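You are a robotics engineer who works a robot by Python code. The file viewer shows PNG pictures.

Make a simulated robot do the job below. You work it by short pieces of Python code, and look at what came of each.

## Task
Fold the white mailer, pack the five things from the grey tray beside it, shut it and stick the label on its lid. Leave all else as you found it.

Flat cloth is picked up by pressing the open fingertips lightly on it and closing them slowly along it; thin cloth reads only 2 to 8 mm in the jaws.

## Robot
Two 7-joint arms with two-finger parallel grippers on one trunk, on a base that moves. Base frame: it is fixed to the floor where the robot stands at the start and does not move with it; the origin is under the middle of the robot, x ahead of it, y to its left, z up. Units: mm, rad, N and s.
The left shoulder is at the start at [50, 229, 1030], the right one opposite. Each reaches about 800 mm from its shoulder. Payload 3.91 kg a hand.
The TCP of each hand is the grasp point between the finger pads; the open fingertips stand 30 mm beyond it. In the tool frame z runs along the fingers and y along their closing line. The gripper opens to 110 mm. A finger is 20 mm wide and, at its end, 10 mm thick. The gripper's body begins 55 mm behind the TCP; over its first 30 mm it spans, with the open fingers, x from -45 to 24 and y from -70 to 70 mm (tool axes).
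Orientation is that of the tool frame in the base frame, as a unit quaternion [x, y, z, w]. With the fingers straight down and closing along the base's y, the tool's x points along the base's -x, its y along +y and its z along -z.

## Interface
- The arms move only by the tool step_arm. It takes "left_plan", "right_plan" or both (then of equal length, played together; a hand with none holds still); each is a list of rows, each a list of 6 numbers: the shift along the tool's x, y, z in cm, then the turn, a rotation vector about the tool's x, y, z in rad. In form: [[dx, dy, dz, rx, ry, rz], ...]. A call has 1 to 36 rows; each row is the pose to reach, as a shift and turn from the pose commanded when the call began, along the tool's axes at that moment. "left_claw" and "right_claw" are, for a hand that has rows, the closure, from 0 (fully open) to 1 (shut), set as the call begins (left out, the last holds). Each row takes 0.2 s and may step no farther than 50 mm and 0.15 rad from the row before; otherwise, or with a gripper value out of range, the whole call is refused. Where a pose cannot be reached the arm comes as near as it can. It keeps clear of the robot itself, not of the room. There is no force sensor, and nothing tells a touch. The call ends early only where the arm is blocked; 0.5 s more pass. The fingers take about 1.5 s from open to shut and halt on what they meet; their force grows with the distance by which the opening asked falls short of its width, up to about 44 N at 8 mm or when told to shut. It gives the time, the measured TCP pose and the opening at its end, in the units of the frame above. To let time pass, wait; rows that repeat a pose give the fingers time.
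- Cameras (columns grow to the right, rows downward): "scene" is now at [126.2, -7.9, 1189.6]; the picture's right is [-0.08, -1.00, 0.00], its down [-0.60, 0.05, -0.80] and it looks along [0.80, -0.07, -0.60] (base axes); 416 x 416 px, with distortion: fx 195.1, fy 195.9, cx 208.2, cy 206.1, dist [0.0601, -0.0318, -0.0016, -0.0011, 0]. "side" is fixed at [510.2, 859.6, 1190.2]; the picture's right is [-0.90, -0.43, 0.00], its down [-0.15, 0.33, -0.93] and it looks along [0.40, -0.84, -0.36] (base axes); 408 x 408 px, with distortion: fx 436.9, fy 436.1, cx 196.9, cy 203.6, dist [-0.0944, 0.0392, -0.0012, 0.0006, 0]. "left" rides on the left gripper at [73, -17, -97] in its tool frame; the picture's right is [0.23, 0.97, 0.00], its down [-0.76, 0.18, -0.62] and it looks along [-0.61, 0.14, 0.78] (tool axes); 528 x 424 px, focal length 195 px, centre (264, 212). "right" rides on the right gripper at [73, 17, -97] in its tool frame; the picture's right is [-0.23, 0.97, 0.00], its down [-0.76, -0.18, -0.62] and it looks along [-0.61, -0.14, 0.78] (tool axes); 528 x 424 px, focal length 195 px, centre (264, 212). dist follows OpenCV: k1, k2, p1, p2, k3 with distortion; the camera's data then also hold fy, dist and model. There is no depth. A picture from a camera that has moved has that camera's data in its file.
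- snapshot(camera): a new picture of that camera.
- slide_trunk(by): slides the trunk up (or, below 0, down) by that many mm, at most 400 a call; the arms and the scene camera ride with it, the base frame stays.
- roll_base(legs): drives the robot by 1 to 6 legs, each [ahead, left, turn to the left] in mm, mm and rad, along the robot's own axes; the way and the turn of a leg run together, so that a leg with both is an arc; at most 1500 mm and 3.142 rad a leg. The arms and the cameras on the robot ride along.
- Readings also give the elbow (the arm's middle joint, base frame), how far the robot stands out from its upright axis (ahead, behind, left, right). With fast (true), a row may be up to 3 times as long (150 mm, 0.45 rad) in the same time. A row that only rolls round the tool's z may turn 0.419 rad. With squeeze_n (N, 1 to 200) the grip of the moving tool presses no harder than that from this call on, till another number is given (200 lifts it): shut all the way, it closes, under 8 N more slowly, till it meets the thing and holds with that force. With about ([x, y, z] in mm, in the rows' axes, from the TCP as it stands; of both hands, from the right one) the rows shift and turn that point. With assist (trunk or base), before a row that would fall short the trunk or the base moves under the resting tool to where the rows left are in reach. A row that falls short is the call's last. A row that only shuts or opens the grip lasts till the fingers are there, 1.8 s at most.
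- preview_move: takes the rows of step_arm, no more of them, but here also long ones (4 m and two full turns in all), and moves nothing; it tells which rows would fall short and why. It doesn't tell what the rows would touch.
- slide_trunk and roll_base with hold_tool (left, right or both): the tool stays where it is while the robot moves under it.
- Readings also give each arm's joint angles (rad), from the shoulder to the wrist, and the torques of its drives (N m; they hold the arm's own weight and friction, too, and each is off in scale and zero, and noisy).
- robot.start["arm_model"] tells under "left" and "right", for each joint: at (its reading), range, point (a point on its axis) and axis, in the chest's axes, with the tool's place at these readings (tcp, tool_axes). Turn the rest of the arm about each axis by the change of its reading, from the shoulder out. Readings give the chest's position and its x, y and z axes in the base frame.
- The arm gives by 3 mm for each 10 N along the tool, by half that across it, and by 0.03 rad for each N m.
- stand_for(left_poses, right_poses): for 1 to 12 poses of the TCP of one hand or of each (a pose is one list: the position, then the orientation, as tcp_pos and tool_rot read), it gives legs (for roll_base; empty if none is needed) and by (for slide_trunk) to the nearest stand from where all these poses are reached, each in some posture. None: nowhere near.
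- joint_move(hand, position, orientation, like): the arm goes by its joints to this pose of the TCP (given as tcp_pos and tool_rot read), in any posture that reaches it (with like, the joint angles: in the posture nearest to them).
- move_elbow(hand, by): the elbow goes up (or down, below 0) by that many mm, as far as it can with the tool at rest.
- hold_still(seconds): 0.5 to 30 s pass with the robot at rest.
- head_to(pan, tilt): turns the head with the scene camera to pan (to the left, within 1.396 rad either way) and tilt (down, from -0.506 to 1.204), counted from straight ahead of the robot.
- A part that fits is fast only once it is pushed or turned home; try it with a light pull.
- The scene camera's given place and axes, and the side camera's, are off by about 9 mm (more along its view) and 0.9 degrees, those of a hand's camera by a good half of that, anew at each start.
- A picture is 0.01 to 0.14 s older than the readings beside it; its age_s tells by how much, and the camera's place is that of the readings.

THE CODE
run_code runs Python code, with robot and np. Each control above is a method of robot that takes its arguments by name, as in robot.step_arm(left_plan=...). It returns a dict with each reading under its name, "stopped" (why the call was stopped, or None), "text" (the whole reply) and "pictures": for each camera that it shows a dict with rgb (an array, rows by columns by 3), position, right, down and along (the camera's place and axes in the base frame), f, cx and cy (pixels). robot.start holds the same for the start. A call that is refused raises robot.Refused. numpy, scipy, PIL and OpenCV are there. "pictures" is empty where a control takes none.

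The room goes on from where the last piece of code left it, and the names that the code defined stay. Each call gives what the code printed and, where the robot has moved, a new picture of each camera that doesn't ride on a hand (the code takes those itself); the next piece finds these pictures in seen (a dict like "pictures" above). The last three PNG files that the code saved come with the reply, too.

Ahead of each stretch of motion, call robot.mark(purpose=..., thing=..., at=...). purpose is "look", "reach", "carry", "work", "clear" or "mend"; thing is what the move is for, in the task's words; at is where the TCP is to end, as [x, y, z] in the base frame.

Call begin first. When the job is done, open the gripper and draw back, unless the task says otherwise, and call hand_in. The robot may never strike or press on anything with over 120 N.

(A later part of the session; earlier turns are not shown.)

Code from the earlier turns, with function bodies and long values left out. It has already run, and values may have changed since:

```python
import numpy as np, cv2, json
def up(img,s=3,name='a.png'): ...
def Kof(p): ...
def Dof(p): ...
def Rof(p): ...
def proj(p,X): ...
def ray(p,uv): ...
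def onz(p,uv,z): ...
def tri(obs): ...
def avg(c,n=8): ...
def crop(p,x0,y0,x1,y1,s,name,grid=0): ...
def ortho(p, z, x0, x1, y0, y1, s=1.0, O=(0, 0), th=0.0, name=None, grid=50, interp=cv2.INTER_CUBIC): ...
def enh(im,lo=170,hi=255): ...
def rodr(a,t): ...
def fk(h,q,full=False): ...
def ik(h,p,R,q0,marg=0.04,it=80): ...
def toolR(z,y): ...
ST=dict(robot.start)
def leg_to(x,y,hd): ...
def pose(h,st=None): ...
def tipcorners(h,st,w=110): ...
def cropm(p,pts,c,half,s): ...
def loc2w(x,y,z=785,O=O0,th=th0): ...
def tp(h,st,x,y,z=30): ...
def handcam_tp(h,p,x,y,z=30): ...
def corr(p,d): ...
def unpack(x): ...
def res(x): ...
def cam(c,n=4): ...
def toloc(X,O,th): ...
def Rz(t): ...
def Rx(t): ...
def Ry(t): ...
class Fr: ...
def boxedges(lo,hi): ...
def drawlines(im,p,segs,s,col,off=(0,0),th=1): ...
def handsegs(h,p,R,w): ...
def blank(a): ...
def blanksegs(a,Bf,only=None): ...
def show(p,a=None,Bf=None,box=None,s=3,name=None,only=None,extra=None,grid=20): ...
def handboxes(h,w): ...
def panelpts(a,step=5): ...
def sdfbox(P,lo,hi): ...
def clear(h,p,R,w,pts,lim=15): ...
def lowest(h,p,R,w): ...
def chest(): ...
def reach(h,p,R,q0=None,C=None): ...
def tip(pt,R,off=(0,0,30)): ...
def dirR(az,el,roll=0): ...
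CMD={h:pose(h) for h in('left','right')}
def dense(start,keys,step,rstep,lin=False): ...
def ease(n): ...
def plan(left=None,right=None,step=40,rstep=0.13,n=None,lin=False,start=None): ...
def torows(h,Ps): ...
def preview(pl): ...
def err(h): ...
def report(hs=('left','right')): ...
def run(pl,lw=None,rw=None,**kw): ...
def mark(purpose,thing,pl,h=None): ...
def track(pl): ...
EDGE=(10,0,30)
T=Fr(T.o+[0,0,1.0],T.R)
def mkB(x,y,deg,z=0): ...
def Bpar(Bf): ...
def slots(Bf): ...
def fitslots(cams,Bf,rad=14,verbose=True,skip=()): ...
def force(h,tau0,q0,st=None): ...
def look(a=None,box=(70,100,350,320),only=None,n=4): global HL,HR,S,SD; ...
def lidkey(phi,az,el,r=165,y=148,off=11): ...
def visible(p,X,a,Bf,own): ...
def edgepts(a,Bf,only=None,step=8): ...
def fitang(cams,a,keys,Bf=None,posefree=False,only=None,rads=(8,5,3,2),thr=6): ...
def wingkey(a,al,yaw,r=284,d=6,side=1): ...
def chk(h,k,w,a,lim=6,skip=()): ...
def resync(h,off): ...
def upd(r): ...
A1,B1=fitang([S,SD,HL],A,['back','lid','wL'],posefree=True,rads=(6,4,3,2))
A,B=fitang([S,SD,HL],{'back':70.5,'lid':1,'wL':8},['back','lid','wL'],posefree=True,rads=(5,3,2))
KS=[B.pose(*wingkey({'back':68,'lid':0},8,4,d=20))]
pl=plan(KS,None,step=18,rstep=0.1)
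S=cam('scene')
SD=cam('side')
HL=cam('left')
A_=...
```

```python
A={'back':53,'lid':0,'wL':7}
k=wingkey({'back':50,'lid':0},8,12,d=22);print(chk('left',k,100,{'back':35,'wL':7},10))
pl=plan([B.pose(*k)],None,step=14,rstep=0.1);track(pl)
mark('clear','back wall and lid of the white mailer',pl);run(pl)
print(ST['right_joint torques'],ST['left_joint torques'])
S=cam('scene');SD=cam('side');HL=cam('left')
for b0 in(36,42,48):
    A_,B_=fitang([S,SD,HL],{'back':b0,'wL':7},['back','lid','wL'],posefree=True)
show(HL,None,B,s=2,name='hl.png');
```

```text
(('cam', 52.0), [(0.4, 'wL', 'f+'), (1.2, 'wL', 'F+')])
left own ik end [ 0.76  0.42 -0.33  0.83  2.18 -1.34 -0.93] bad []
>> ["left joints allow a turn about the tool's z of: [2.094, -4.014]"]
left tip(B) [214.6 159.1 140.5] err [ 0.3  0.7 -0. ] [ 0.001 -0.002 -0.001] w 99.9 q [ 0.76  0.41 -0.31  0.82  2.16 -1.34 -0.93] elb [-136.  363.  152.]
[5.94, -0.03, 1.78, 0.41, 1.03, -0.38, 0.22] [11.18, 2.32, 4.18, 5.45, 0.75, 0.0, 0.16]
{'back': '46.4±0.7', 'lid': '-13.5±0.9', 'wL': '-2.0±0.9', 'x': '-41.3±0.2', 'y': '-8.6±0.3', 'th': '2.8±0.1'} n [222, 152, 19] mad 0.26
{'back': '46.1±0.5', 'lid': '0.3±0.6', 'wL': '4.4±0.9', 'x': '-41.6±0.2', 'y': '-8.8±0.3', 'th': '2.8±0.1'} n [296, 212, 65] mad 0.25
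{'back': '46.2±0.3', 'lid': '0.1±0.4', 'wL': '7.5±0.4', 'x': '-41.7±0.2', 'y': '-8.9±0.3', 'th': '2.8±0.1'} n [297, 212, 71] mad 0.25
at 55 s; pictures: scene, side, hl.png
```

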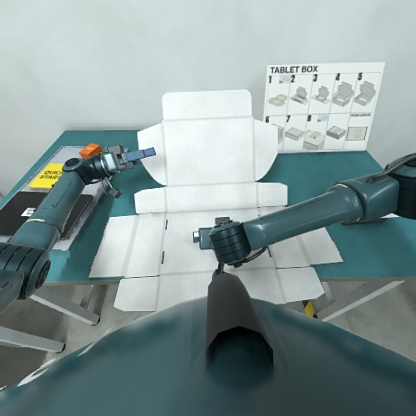

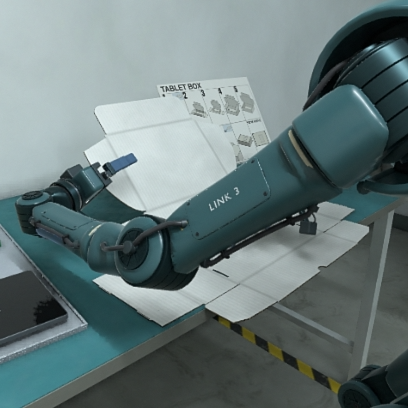

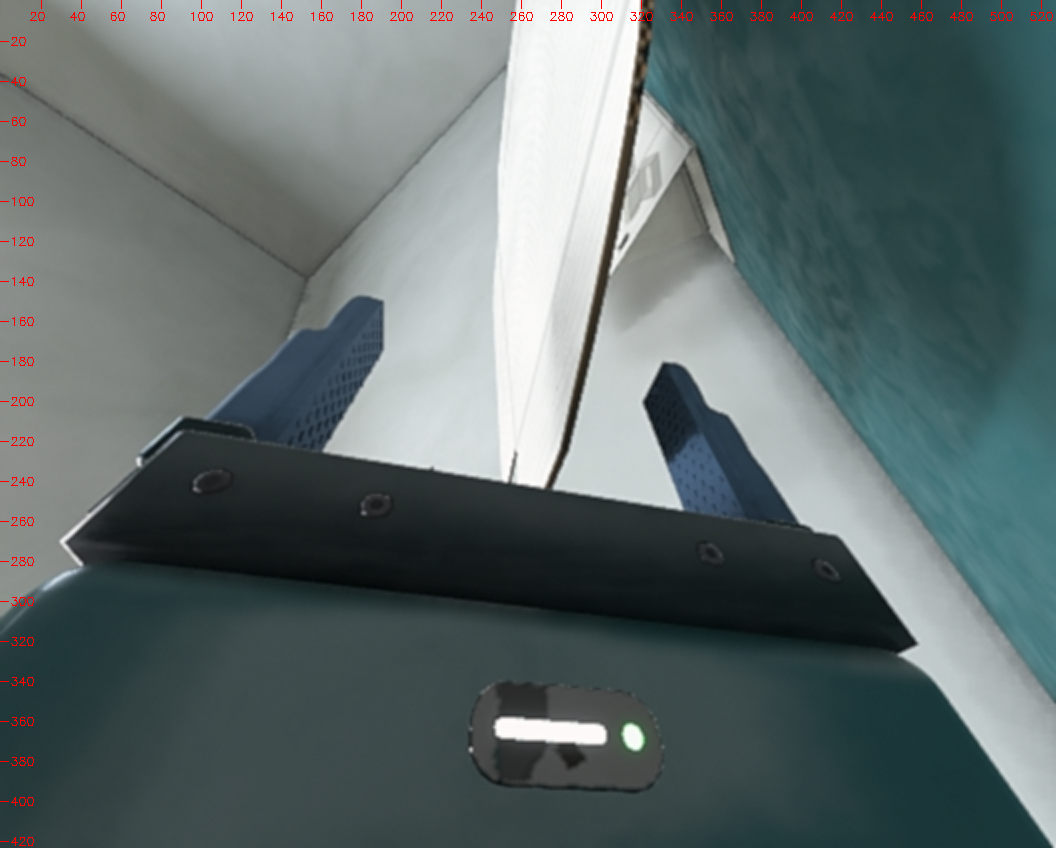

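```python
A={'back':46.2,'lid':0,'wL':7.5};B=mkB(-41.7,-9.2,2.8)
def pushkey(Fm,pt,R,gap=2.5,sgn=-1):
    "closed fingertip against the outer (sgn -1) or inner (+1) face of a panel at blank point pt"
    n=sgn*Fm.R[:,2];cs=np.array([R@np.array([a,b,0]) for a in(-10,10) for b in(-10,10)])
    return tip(Fm.w([pt[0],pt[1],0])+(-(cs@n).min()+gap)*n,R)
def frontkey(psi,az,el,r=60,y=100,gap=2.5): return pushkey(blank({'front':psi})['front'][1],(-99-r,y),dirR(az,el,0),gap)
FS=[(-4,-42,-4,64),(20,-42,4,62),(50,-42,18,60),(85,-44,34,60),(115,-46,48,60),(142,-48,58,60),(170,-50,66,60)]
q=None
for psi,az,el,r_ in FS:
    k=frontkey(psi,az,el,r_);q,e=reach('left',*B.pose(*k),q0=q);a=dict(A,front=max(psi,0))
    print(psi,(k[0]+30*k[1][:,2]).round(),q.round(2),round(e,3),chk('left',k,0,a,15),B.l(chest().w(fk('left',q,True)[2][3])).round())
pe=B.l(CMD['right'][0]+CMD['right'][1]@np.array(EDGE));print(pe)
kR=tip(pe,dirR(0,84,0),EDGE)
print([chk('right',kR,110,dict(A,front=p_),25)[1][2:] for p_ in(90,130,170)])
k0=(B.l(CMD['left'][0]),B.R.T@CMD['left'][1])
kL=[(k0[0]-k0[1][:,2]*80,k0[1]),tip([20,275,150],dirR(-70,10,-20)),tip([-190,190,70],dirR(-48,10,0)),tip([-203,138,-8],dirR(-42,0,0))+(25,),frontkey(-4,-42,-4,64)+(20,)]
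pl=plan([B.pose(*k[:2])+k[2:] for k in kL],[B.pose(*kR)]);track(pl);preview(pl)
def audit(pl,a,w,lim=10,skip=()):
    pts={n:v for n,v in panelpts(a).items() if n not in skip}
    for h,Ps in pl.items():
        q=np.array(ST[h+'_joint angles'])
        for i,(p,R) in enumerate(Ps):
            k=(B.l(p),B.R.T@R);c=clear(h,*k,w[h] if isinstance(w,dict) else w,pts,lim);q,e=reach(h,p,R,q);el=T.l(chest().w(fk(h,q,True)[2][3]))
            if c or e>3e-3 or (el[2]<110 and el[0]>-240):print(h,i,(k[0]+30*k[1][:,2]).round(),c[:3],'ik',round(e,3),'elbow',el.round())
audit({'left':pl['left']},A,60)
```

```text
-4 [-162.  100.  -17.] [-0.86 -0.05  0.03  1.93  2.13 -0.91 -2.31] 0.001 (('cam', -126.2), [(7.5, 'front', 'f+'), (7.5, 'front', 'f-'), (9.2, 'front', 'F+'), (9.2, 'front', 'F-')]) [-577.  248.  131.]
20 [-162.  100.    8.] [-0.96  0.04 -0.03  2.15  1.95 -0.68 -2.1 ] 0.0 (('cam', -81.8), [(3.3, 'front', 'f+'), (5.2, 'front', 'f-'), (6.6, 'front', 'F+'), (9.6, 'front', 'F-')]) [-595.  276.  153.]
50 [-149.  100.   36.] [-0.96  0.23 -0.14  2.43  1.1  -0.45 -1.16] 0.0 (('cam', -20.7), [(2.7, 'front', 'f+'), (7.9, 'front', 'f-'), (8.5, 'front', 'F+')]) [-586.  332.  158.]
85 [-118.  100.   59.] [-0.65 -0.02 -0.06  2.47  0.64 -1.07 -0.8 ] 0.127 (('cam', 43.3), [(2.8, 'front', 'f+'), (9.6, 'front', 'f-'), (12.7, 'front', 'F+')]) [-525.  253.   88.]
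115 [-83. 100.  59.] [-0.24  0.02 -0.18  2.47  0.37 -1.61 -0.45] 0.076 (('f+', 52.3), [(3.3, 'front', 'f+'), (9.1, 'front', 'f-')]) [-408.  257.   42.]
142 [-56. 100.  43.] [-0.07  0.02 -0.24  2.4   0.3  -1.83 -0.4 ] 0.0 (('f+', 37.8), [(2.9, 'front', 'f+'), (7.3, 'front', 'f-')]) [-356.  253.   37.]
170 [-41. 100.  17.] [ 0.03  0.03 -0.28  2.26  0.26 -1.9  -0.4 ] 0.0 (('f+', 13.1), [(2.9, 'front', 'f+'), (4.3, 'front', 'f-'), (13.1, 'base', 'f+'), (13.1, 'base', 'f-')]) [-325.  253.   38.]
[ -0.252 -14.063  -5.591]
[[(19.3, 'base', 'F+'), (19.3, 'base', 'F-')], [(19.3, 'base', 'F+'), (19.3, 'base', 'F-')], [(15.8, 'front', 'f+'), (15.8, 'front', 'f-')]]
left own ik end [-0.85 -0.18  0.12  1.93  1.99 -1.03 -2.24] bad []
right own ik end [ 1.34  0.31 -1.72  1.7  -1.93  1.36 -1.75] bad []
preview 21 rows: left hand would fall short: row 16, 17, 18, 19, 20, 21 (row 16: the arm would meet the robot's body; short by 26.0 mm and 0.052 rad; the last pose is in reach with the trunk moved by -150.0 mm; with assist the robot looks for a place from which the rows are in reach)
left 15 [-200.  158.   15.] [(5.5, 'efL', 'f+')] ik 0.0 elbow [-667.  213.  177.]
left 16 [-202.  145.   -3.] [(-0.8, 'efL', 'f+')] ik 0.0 elbow [-660.  195.  168.]
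left 17 [-202.  132.  -10.] [(0.4, 'efL', 'f+'), (9.0, 'front', 'f+')] ik 0.0 elbow [-654.  184.  163.]
left 18 [-191.  119.  -15.] [(4.6, 'efL', 'f+'), (4.6, 'front', 'f+'), (5.8, 'efL', 'F+')] ik 0.0 elbow [-645.  178.  153.]
left 19 [-172.  106.  -17.] [(7.1, 'front', 'f+'), (7.9, 'efL', 'f+'), (8.5, 'efL', 'F+')] ik 0.0 elbow [-632.  174.  139.]
left 20 [-162.  100.  -17.] [(7.4, 'front', 'f+'), (7.6, 'front', 'f-'), (9.0, 'efL', 'f+')] ik 0.001 elbow [-625.  172.  132.]
at 55 s; pictures: scene, side
```

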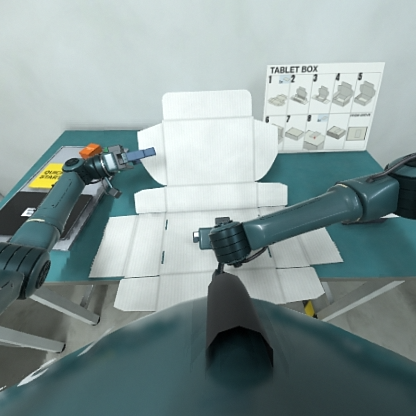

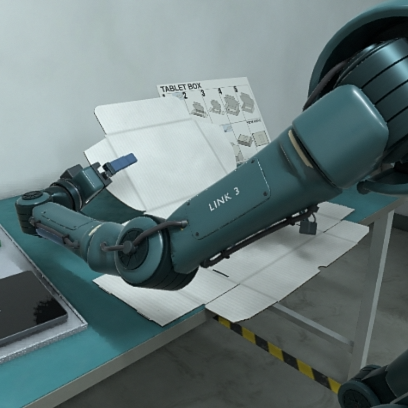

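```python
for back_ in(80,120):
  Cn=Fr(chest().o-chest().R@np.array([back_,0,0]),chest().R);q=np.array([0.3,0.6,-1.0,1.9,1.8,-1.2,0.])
  print(back_)
  for psi,az,el,r_ in [(-14,-42,35,68),(15,-42,38,66),(50,-44,44,62),(85,-46,50,60),(115,-48,56,60),(142,-50,62,60),(170,-50,68,60)]:
    k=frontkey(psi,az,el,r_,y=95);q,e=reach('left',*B.pose(*k),q0=q,C=Cn);a=dict(A,front=max(psi,0))
    pts=fk('left',q,True)[2]
    print(psi,(k[0]+30*k[1][:,2]).round(),q.round(2),round(e,3),chk('left',k,0,a,8)[1],pts[3].round(),pts[5].round())
  print('right',reach('right',*B.pose(*kR),C=Cn))
```

```text
80
-14 [-162.   95.  -27.] [-0.23  0.79 -0.73  2.3  -0.01 -0.65  0.48] 0.0 [(-6.5, 'front', 'F+'), (-0.9, 'front', 'F-'), (4.8, 'front', 'f+'), (4.8, 'front', 'f-')] [  13.  439. -226.] [ 189.  197. -249.]
15 [-166.   95.    4.] [-0.16  0.81 -0.74  2.42  0.07 -0.84  0.47] 0.0 [(-4.6, 'front', 'F+'), (-3.9, 'front', 'f+'), (-3.8, 'front', 'f-'), (1.8, 'front', 'F-')] [  28.  444. -223.] [ 191.  192. -208.]
50 [-151.   95.   37.] [ 0.06  0.8  -0.74  2.47  0.33 -1.09  0.41] 0.006 [(-0.4, 'front', 'F+'), (1.6, 'front', 'f+'), (6.8, 'front', 'f-'), (7.7, 'front', 'F-')] [  78.  443. -223.] [ 222.  188. -159.]
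85 [-120.   95.   58.] [ 0.3   0.75 -0.73  2.42  0.58 -1.3   0.36] 0.001 [(3.6, 'front', 'f+')] [ 133.  431. -221.] [ 268.  182. -121.]
115 [-84.  95.  59.] [ 0.47  0.68 -0.75  2.26  0.74 -1.42  0.28] 0.001 [(3.1, 'front', 'f+')] [ 176.  414. -216.] [ 320.  174. -106.]
142 [-56.  95.  43.] [ 0.57  0.62 -0.79  2.09  0.81 -1.47  0.19] 0.0 [(2.6, 'front', 'f+'), (7.4, 'front', 'f-')] [ 203.  397. -211.] [ 365.  164. -111.]
170 [-41.  95.  17.] [ 0.63  0.56 -0.84  1.95  0.81 -1.52  0.15] 0.0 [(2.9, 'front', 'f+'), (4.3, 'front', 'f-')] [ 220.  380. -212.] [ 394.  150. -127.]
right (array([ 1.394,  0.219, -1.751,  1.354, -1.794,  1.278, -2.   ]), np.float64(8.649071070828111e-06))
120
-14 [-162.   95.  -27.] [-0.08  0.76 -0.75  2.22  0.12 -0.67  0.43] 0.0 [(-6.5, 'front', 'F+'), (-0.9, 'front', 'F-'), (4.8, 'front', 'f+'), (4.8, 'front', 'f-')] [  45.  434. -233.] [ 229.  197. -249.]
15 [-166.   95.    4.] [-0.02  0.79 -0.75  2.33  0.2  -0.84  0.43] 0.0 [(-4.6, 'front', 'F+'), (-3.9, 'front', 'f+'), (-3.8, 'front', 'f-'), (1.8, 'front', 'F-')] [  61.  439. -228.] [ 231.  192. -208.]
50 [-151.   95.   37.] [ 0.2   0.79 -0.76  2.37  0.44 -1.08  0.39] 0.0 [(-0.4, 'front', 'F+'), (1.6, 'front', 'f+'), (6.8, 'front', 'f-'), (7.7, 'front', 'F-')] [ 109.  439. -221.] [ 261.  188. -158.]
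85 [-120.   95.   58.] [ 0.42  0.74 -0.76  2.29  0.66 -1.26  0.32] 0.001 [(3.6, 'front', 'f+')] [ 160.  427. -213.] [ 308.  182. -121.]
115 [-84.  95.  59.] [ 0.58  0.66 -0.79  2.12  0.8  -1.37  0.23] 0.0 [(3.1, 'front', 'f+')] [ 200.  409. -204.] [ 360.  174. -106.]
142 [-56.  95.  43.] [ 0.68  0.59 -0.83  1.94  0.86 -1.42  0.13] 0.0 [(2.6, 'front', 'f+'), (7.4, 'front', 'f-')] [ 227.  390. -198.] [ 405.  164. -111.]
170 [-41.  95.  17.] [ 0.73  0.53 -0.88  1.79  0.86 -1.47  0.09] 0.0 [(2.9, 'front', 'f+'), (4.3, 'front', 'f-')] [ 244.  371. -197.] [ 434.  150. -127.]
right (array([ 1.394,  0.145, -1.741,  1.137, -1.741,  1.263, -2.152]), np.float64(0.00010887939474229819))
at 55 s; pictures: none, as the robot has not moved
```

```python
FS=[(-14,-50,40,68),(15,-50,44,66),(50,-50,52,62),(85,-52,60,60),(115,-52,64,60),(142,-52,68,60),(170,-52,70,60)]
for name,sh,y in(('here',[0,0,0],60),('here',[0,0,0],110),('up',[0,0,-150],100),('back',[85,0,0],95)):
    ks=[(k0[0]-k0[1][:,2]*80,k0[1]),tip([20,275,160],dirR(-70,25,-20)),tip([-170,170,70],dirR(-52,40,0)),tip([-192,y+35,-18],dirR(-50,40,0))]+[frontkey(psi,az,el,r_,y=y) for psi,az,el,r_ in FS]
    ks=[ks[0]]+[(k[0]+sh,k[1]) for k in ks[1:]]
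    pl=plan([B.pose(*k) for k in ks],None);print(name,y);preview(pl)
```

```text
here 60
preview 24 rows: left hand would fall short: row 12, 13, 14, 15, 16, 17, 18, 19, 20, 21, 22, 23, 24 (row 12: joint 4 at its end (1 is at the shoulder); short by 38.0 mm and 0.052 rad; another posture of the arm reaches the last pose; with assist the robot looks for a place from which the rows are in reach)
here 110
preview 23 rows: left hand would fall short: row 11, 12, 13, 14, 15, 16, 17, 18, 19, 20, 21, 22 (row 11: joint 4 at its end (1 is at the shoulder); short by 7.0 mm and 0.017 rad; another posture of the arm reaches the last pose; with assist the robot looks for a place from which the rows are in reach)
up 100
preview 24 rows: left hand would fall short: row 15, 16, 17, 18, 19 (row 15: the arm would meet the robot's body; short by 27.0 mm and 0.017 rad; another posture of the arm reaches the last pose; with assist the robot looks for a place from which the rows are in reach)
back 95
preview 23 rows: every row is in reach
at 55 s; pictures: scene, side
```

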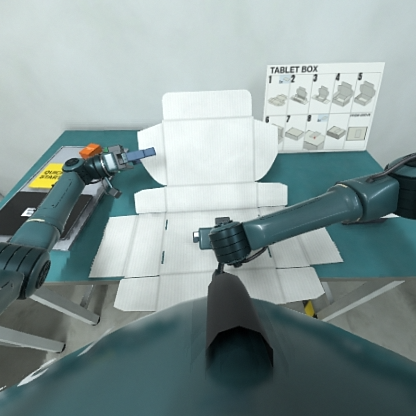

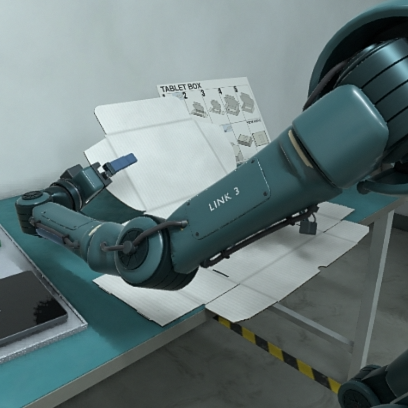

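```python
pl=plan([B.pose(k0[0]-k0[1][:,2]*85+[0,0,22],k0[1])],None,step=30);audit(pl,A,100,5)
mark('clear','back wall and lid of the white mailer',pl);run(pl)
robot.mark(purpose='reach',thing='front wall of the white mailer',at=list(map(float,B.w([-170,100,-10]))))
r=upd(robot.roll_base(legs=[[-85,0,0]],hold_tool='right'));print(r['stopped'],ST['robot x, y, heading'],ST['chest position'])
for h in CMD:CMD[h]=pose(h)
report()
S=cam('scene');SD=cam('side');HL=cam('left');HR=cam('right')
A,B=fitang([S,SD,HL,HR],A,['back','lid','wL'],posefree=True)
k0=(B.l(CMD['left'][0]),B.R.T@CMD['left'][1])
pe=B.l(CMD['right'][0]+CMD['right'][1]@np.array(EDGE));print(pe)
kR=tip([pe[0],pe[1],pe[2]-6.5],dirR(0,84,0),EDGE)
kL=[tip([0,250,160],dirR(-66,28,-18)),tip([-175,175,75],dirR(-52,40,0)),tip([-198,128,-12],dirR(-50,40,0))+(30,),tip([-186,116,-24],dirR(-50,40,0))+(15,)]
pl=plan([B.pose(*k[:2])+k[2:] for k in kL],[B.pose(*kR)]);preview(pl);audit({'left':pl['left']},A,10,8)
```

```text
>> ["left joints allow a turn about the tool's z of: [2.094, -4.014]"]
left tip(B) [193.1 241.9 156.9] err [-0.8  1.2  0.6] [ 0.002  0.    -0.001] w 99.9 q [ 0.74  0.56 -0.27  0.84  2.23 -1.47 -0.91] elb [-154.  402.  164.]
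None [313.6, 250.4, -0.379] [313.3, 249.7, 1129.4]
left tip(B) [109.3 246.1 157. ] err [0. 0. 0.] [0. 0. 0.] w 99.9 q [ 0.74  0.56 -0.27  0.84  2.23 -1.47 -0.91] elb [-236.  405.  163.]
right tip(B) [  7.1 -14.5   6.8] err [0. 0. 0.] [0. 0. 0.] w 109.8 q [ 1.36  0.32 -1.87  1.75 -2.52  1.25 -1.48] elb [-173. -296.  279.]
{'back': '46.7±0.3', 'lid': '-0.3±0.4', 'wL': '7.7±0.5', 'x': '-41.5±0.3', 'y': '-8.8±0.3', 'th': '2.7±0.1'} n [325, 96, 128, 30] mad 0.25
[ -1.101 -14.912   0.779]
preview 17 rows: left hand would fall short: row 11, 12, 13 (row 11: joint 4 at its end (1 is at the shoulder); short by 11.0 mm and 0.017 rad; another posture of the arm reaches the last pose; with assist the robot looks for a place from which the rows are in reach)
left 10 [-169.  182.   84.] [] ik 0.056 elbow [-514.  524.  261.]
left 11 [-180.  167.   63.] [] ik 0.07 elbow [-534.  500.  208.]
left 12 [-189.  153.   35.] [] ik 0.039 elbow [-560.  472.  170.]
left 13 [-195.  140.    8.] [(8.0, 'efL', 'f+')] ik 0.0 elbow [-578.  450.  149.]
left 14 [-198.  128.  -12.] [(3.5, 'front', 'f+')] ik 0.0 elbow [-585.  433.  135.]
left 15 [-192.  120.  -21.] [(4.6, 'front', 'F+'), (4.7, 'front', 'f+'), (7.0, 'efL', 'F+')] ik 0.0 elbow [-580.  423.  123.]
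left 16 [-186.  116.  -24.] [(-0.4, 'front', 'F+'), (1.6, 'front', 'f+'), (4.3, 'efL', 'F+')] ik 0.001 elbow [-575.  419.  118.]
at 59 s; pictures: scene, side
```

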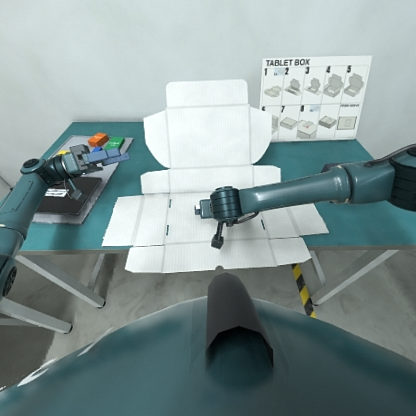

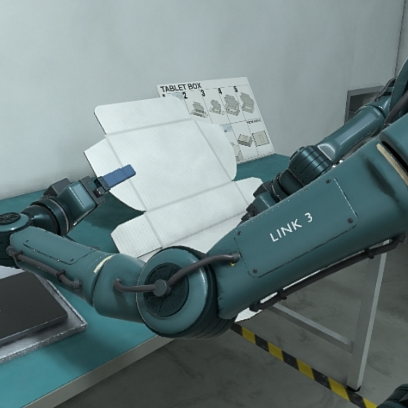

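```python
kL=[tip([0,250,140],dirR(-68,20,-20)),tip([-150,185,55],dirR(-56,22,0)),tip([-199,138,6],dirR(-50,28,0))+(35,),tip([-196,122,-20],dirR(-50,35,0))+(18,)]
pl=plan([B.pose(*k[:2])+k[2:] for k in kL],[B.pose(*kR)]);audit({'left':pl['left']},A,10,8)
r=robot.preview_move(**{h+'_plan':torows(h,Ps) for h,Ps in pl.items()});print(r['text'])
if 'every row' in r['text']:
    mark('reach','front wall of the white mailer',pl);run(pl,lw=0)
    print(ST['right_joint torques'],ST['left_joint torques'])
    FS=[(-10,-50,38,68),(15,-50,42,66),(50,-50,50,62),(85,-52,58,60),(115,-52,64,60),(142,-52,68,60)]
    pl=plan([B.pose(*frontkey(psi,az,el,r_,y=95)) for psi,az,el,r_ in FS],None,step=18,rstep=0.1);preview(pl)
    look(A)
```

```text
left 11 [-199.  135.    2.] [(7.0, 'front', 'f+')] ik 0.0 elbow [-638.  406.  140.]
left 12 [-198.  125.  -13.] [(5.0, 'front', 'f+')] ik 0.0 elbow [-636.  383.  121.]
left 13 [-196.  122.  -20.] [(7.9, 'front', 'f+')] ik 0.0 elbow [-633.  374.  112.]
every row is in reach
>> ["left joints allow a turn about the tool's z of: [4.887, -1.396]", "right joints allow a turn about the tool's z of: [5.411, -0.873]"]
left tip(B) [-196.3  119.9  -19. ] err [-0.3 -2.1  1. ] [ 0.    -0.002  0.003] w 0.1 q [-0.62  0.47 -0.19  2.35  0.7  -0.74 -0.56] elb [-578.  398.  110.]
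right tip(B) [ 12.2 -13.9   1.3] err [3.2 1.2 5.9] [-0.001 -0.003  0.005] w 109.6 q [ 1.38  0.22 -1.71  1.33 -1.81  1.3  -2.03] elb [-164. -264.  286.]
[8.8, -0.38, 2.63, -0.26, -0.07, -0.64, 0.1] [0.13, 1.26, 1.8, 6.76, 0.25, 0.91, 0.06]
preview 13 rows: every row is in reach
at 62 s; pictures: scene, side, a.png, hands.png, side.png
```

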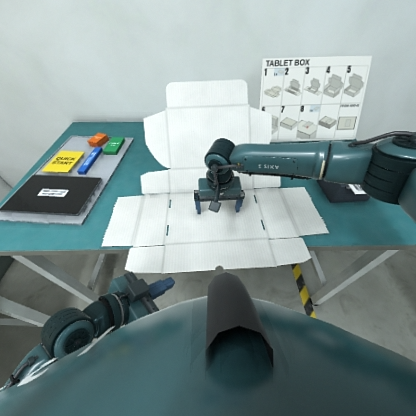

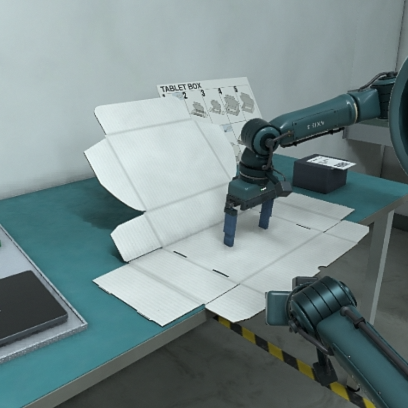

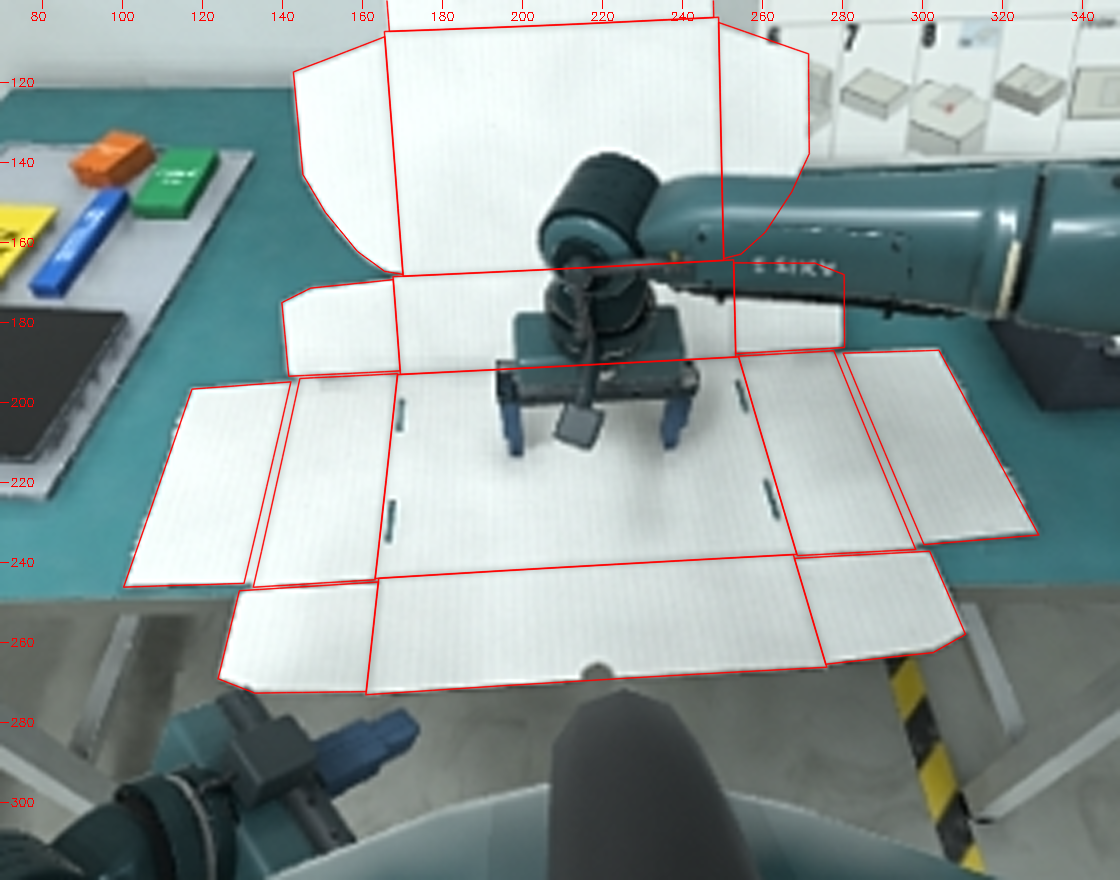

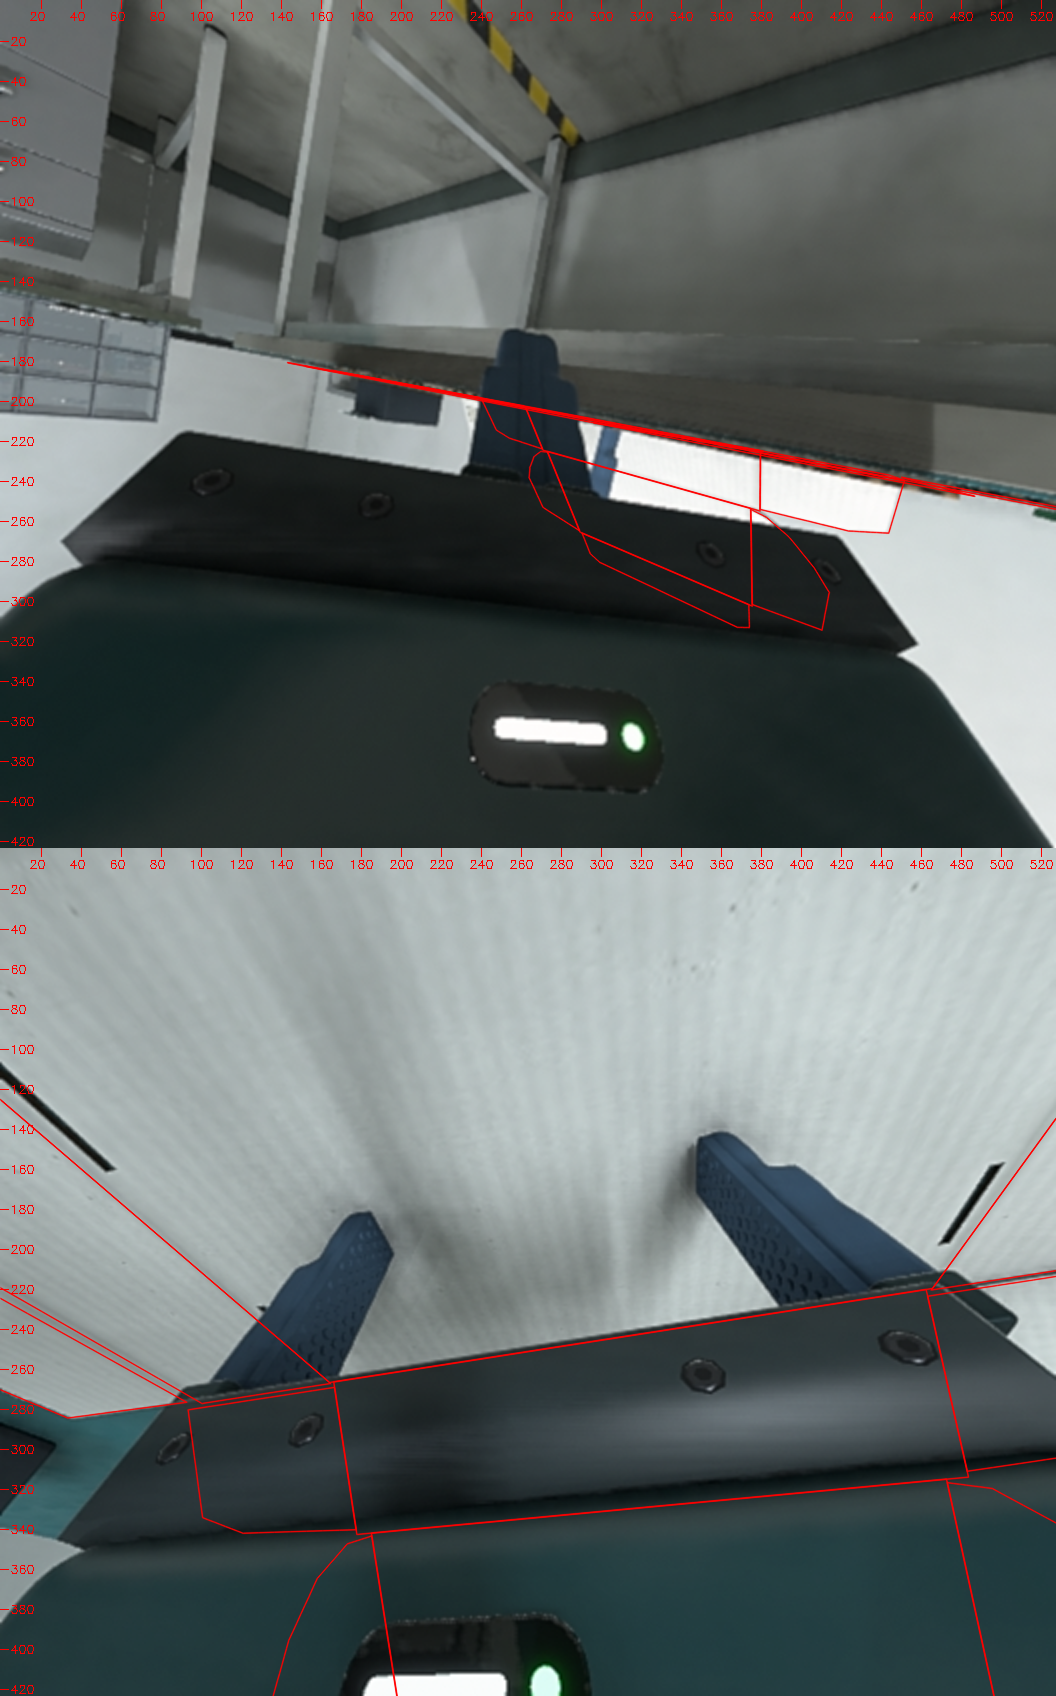

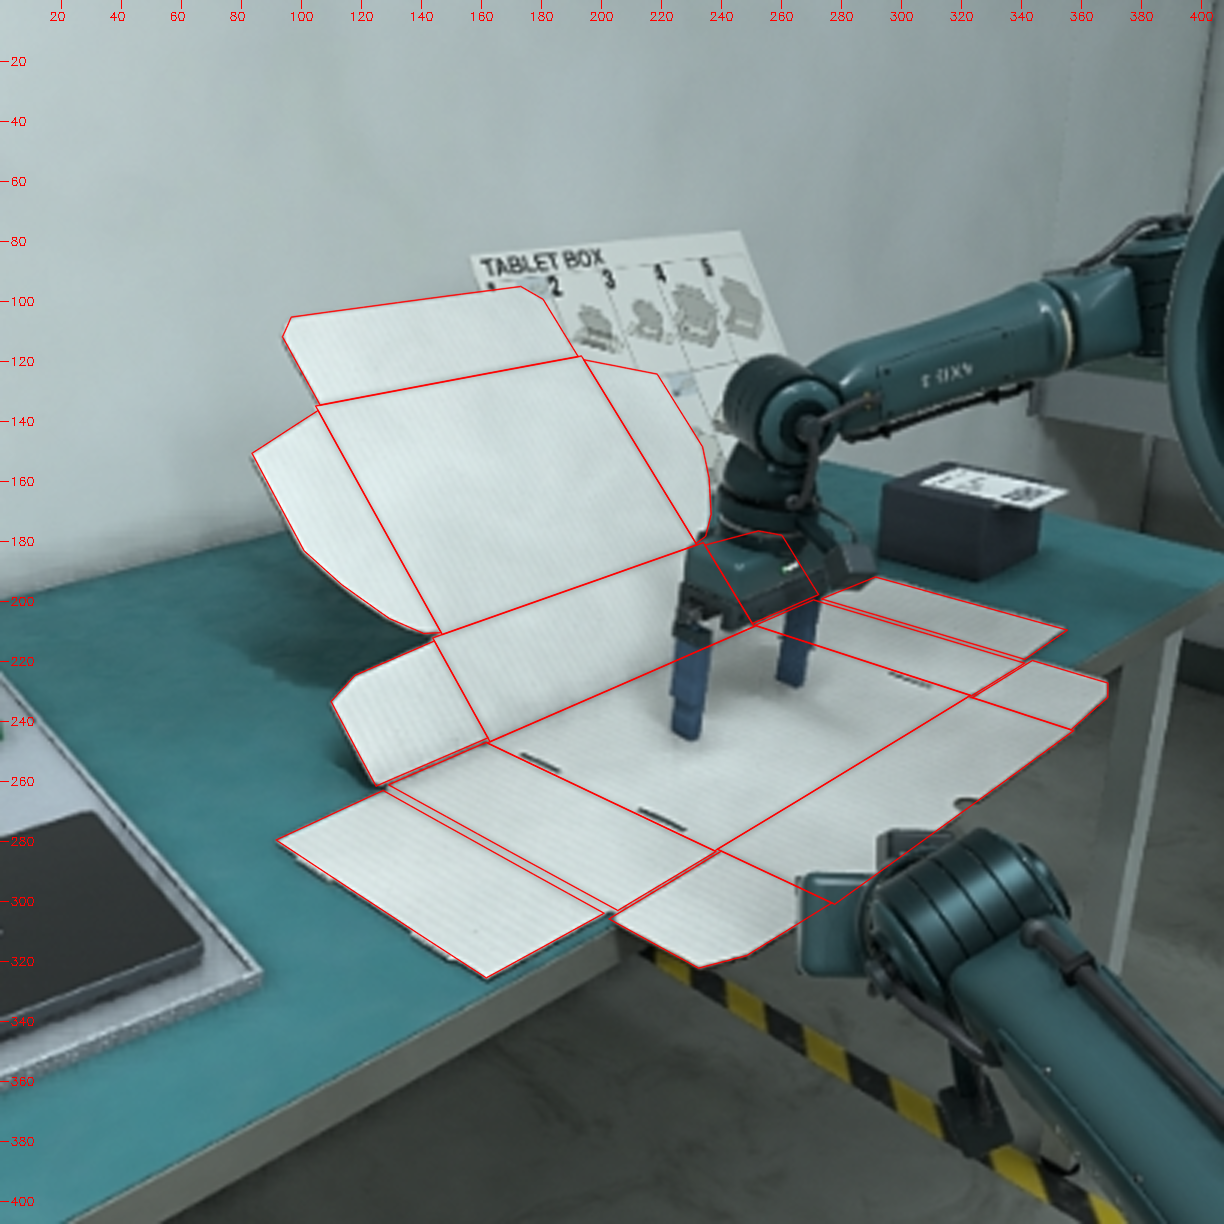

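```python
mark('work','front wall of the white mailer',pl);run(pl)
print(ST['right_joint torques'],ST['left_joint torques'])
A['front']=142
A,B=fitang([cam('scene'),cam('side'),cam('left'),cam('right')],A,['back','front','efL','efR'],posefree=True)
look(A)
```

```text
>> ["left joints allow a turn about the tool's z of: [3.316, -1.571]"]
left tip(B) [-57.4  95.7  45.5] err [-0.7  0.8  2.3] [-0.003  0.006 -0.002] w 0.1 q [ 0.45  0.31 -0.51  2.01  0.65 -1.82 -0.09] elb [-290.  336.   87.]
[7.33, -2.21, 2.34, 1.34, 1.2, -0.11, 0.06] [7.16, 0.78, 4.43, 3.15, -0.4, 0.4, 0.06]
{'back': '42.4±0.1', 'front': '129.9±2.0', 'efL': '-0.6±1.0', 'efR': '1.0±2.2', 'x': '-32.1±0.3', 'y': '-14.2±0.3', 'th': '2.7±0.1'} n [200, 187, 63, 2] mad 0.25
at 65 s; pictures: scene, side, a.png, hands.png, side.png
```

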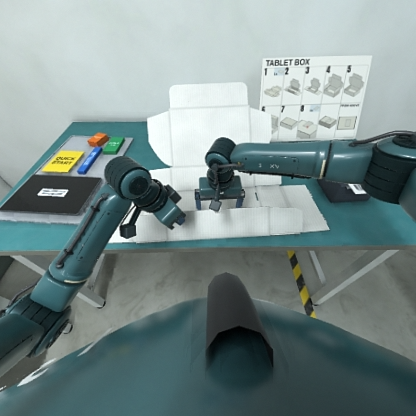

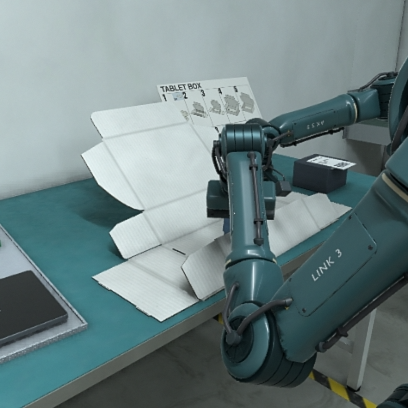

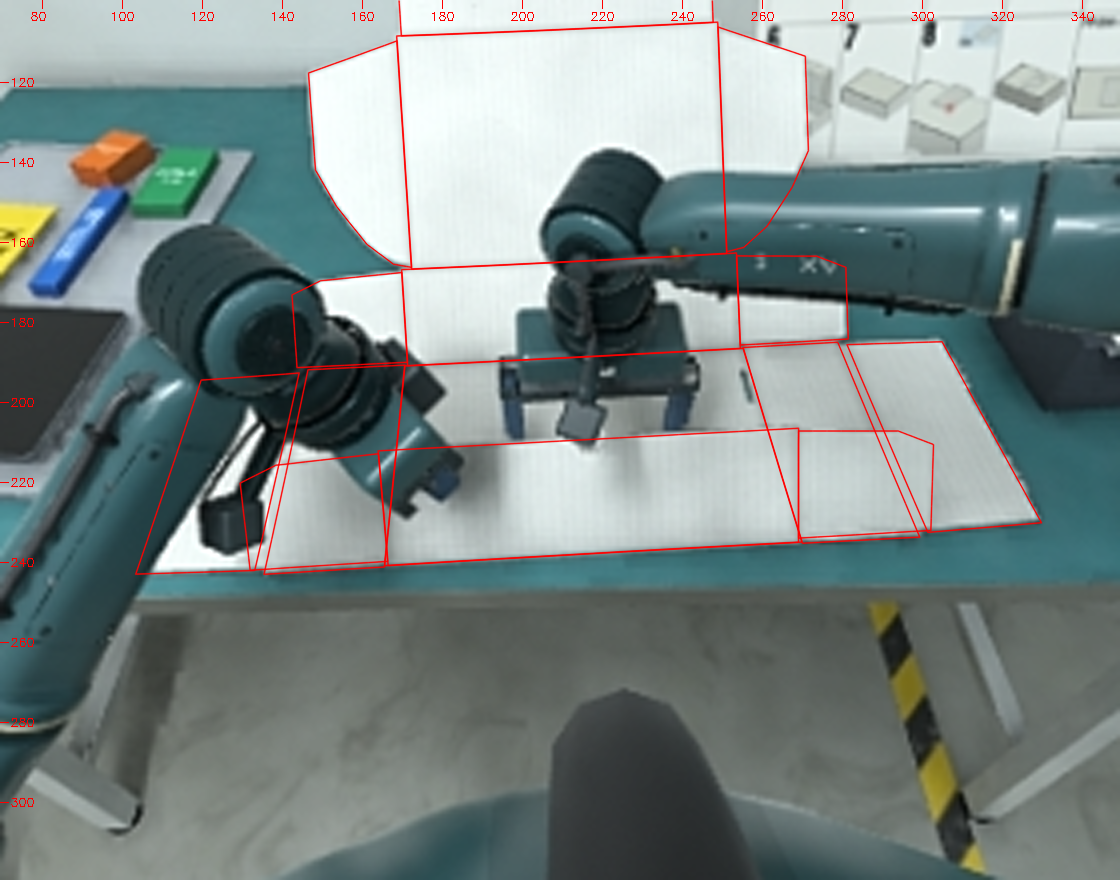

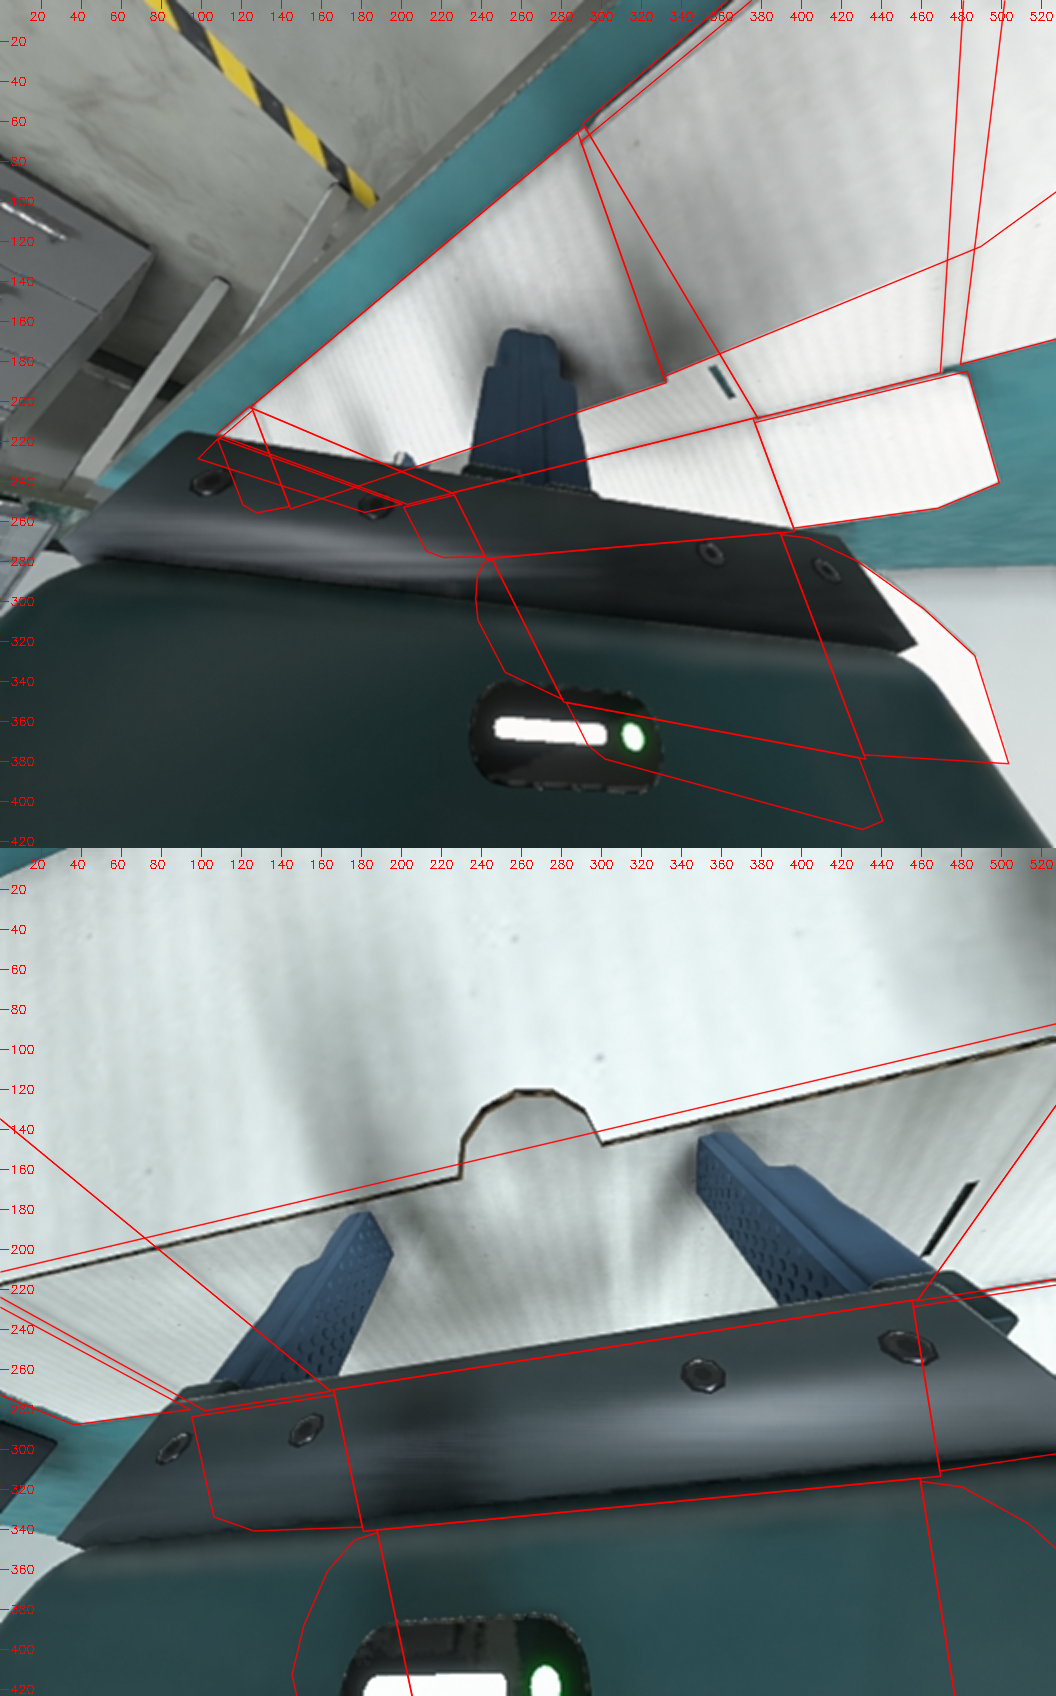

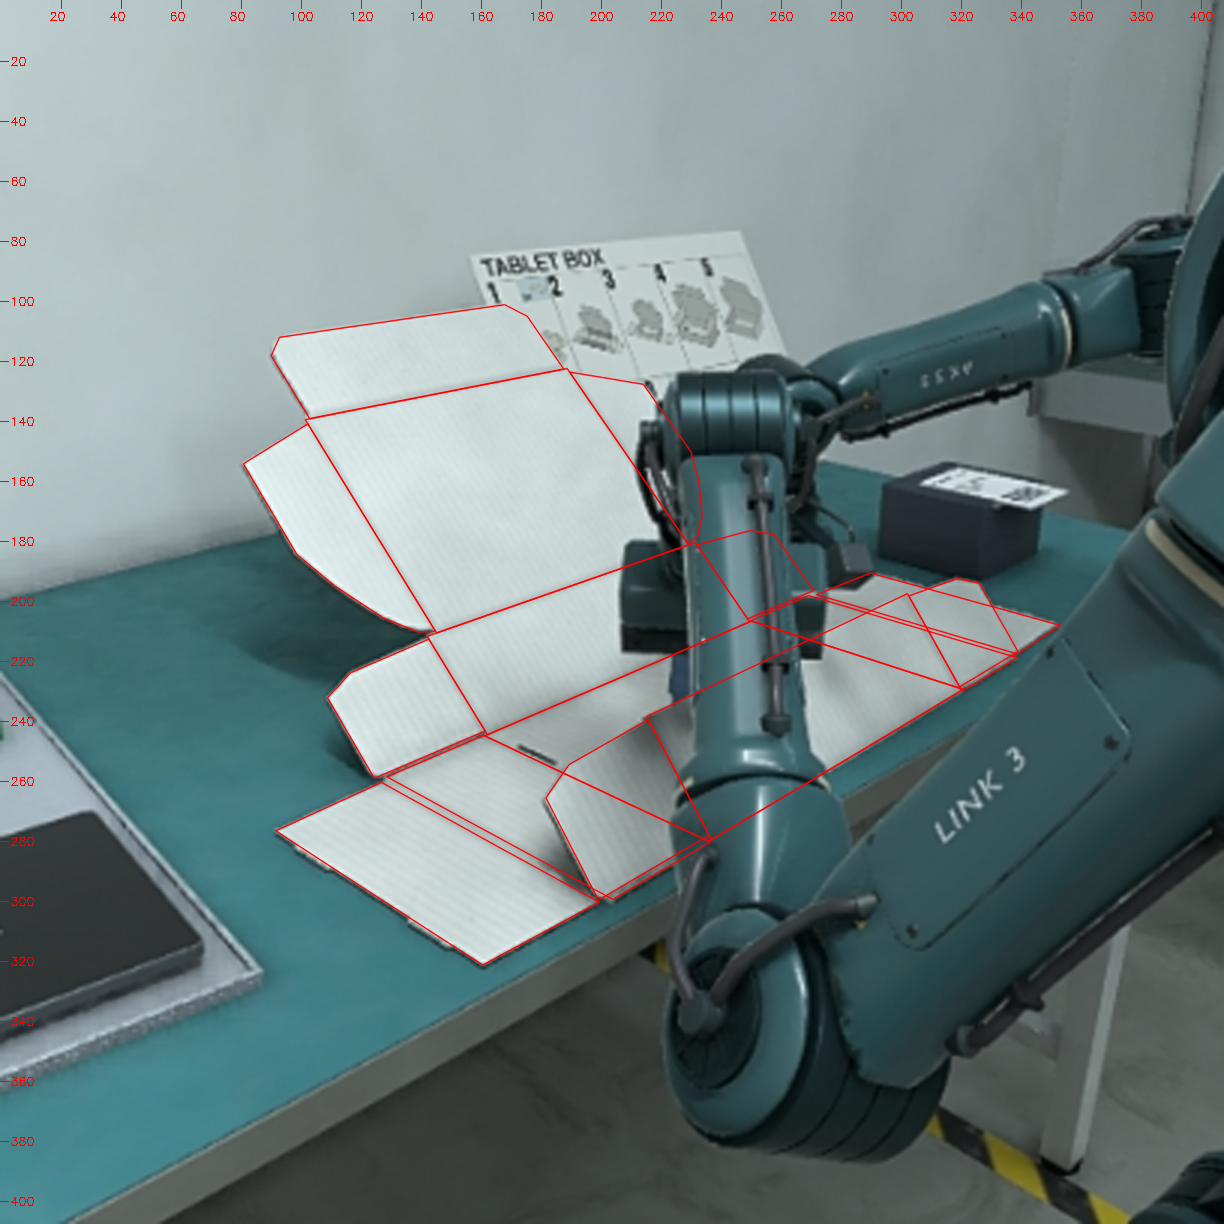

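```python
A['front']=130;A['efL']=A['efR']=0
for psi,el in((152,69),(172,70)):
    pl=plan([B.pose(*frontkey(psi,-52,el,58,y=98))],None,step=10)
    mark('work','front wall of the white mailer',pl);run(pl)
    print(ST['left_joint torques'])
    if np.linalg.norm(err('left')[0])>5: break
A['front']=psi
A,B=fitang([cam('scene'),cam('side'),cam('left'),cam('right')],A,['back','front'],posefree=True)
look(A)
```

```text
>> ["left joints allow a turn about the tool's z of: [3.316, -1.745]"]
left tip(B) [-56.8 101.   36.3] err [-5.8  2.7  3.3] [ 0.001  0.007 -0.001] w 0.1 q [ 0.47  0.3  -0.52  1.95  0.64 -1.8  -0.11] elb [-295.  340.   88.]
[10.16, -2.46, 4.78, 1.76, -0.83, 3.5, -0.04]
{'back': '42.3±0.1', 'front': '138.7±1.0', 'x': '-30.0±0.2', 'y': '-13.9±0.3', 'th': '2.7±0.1'} n [193, 174, 50, 25] mad 0.3
at 66 s; pictures: scene, side, a.png, hands.png, side.png
```

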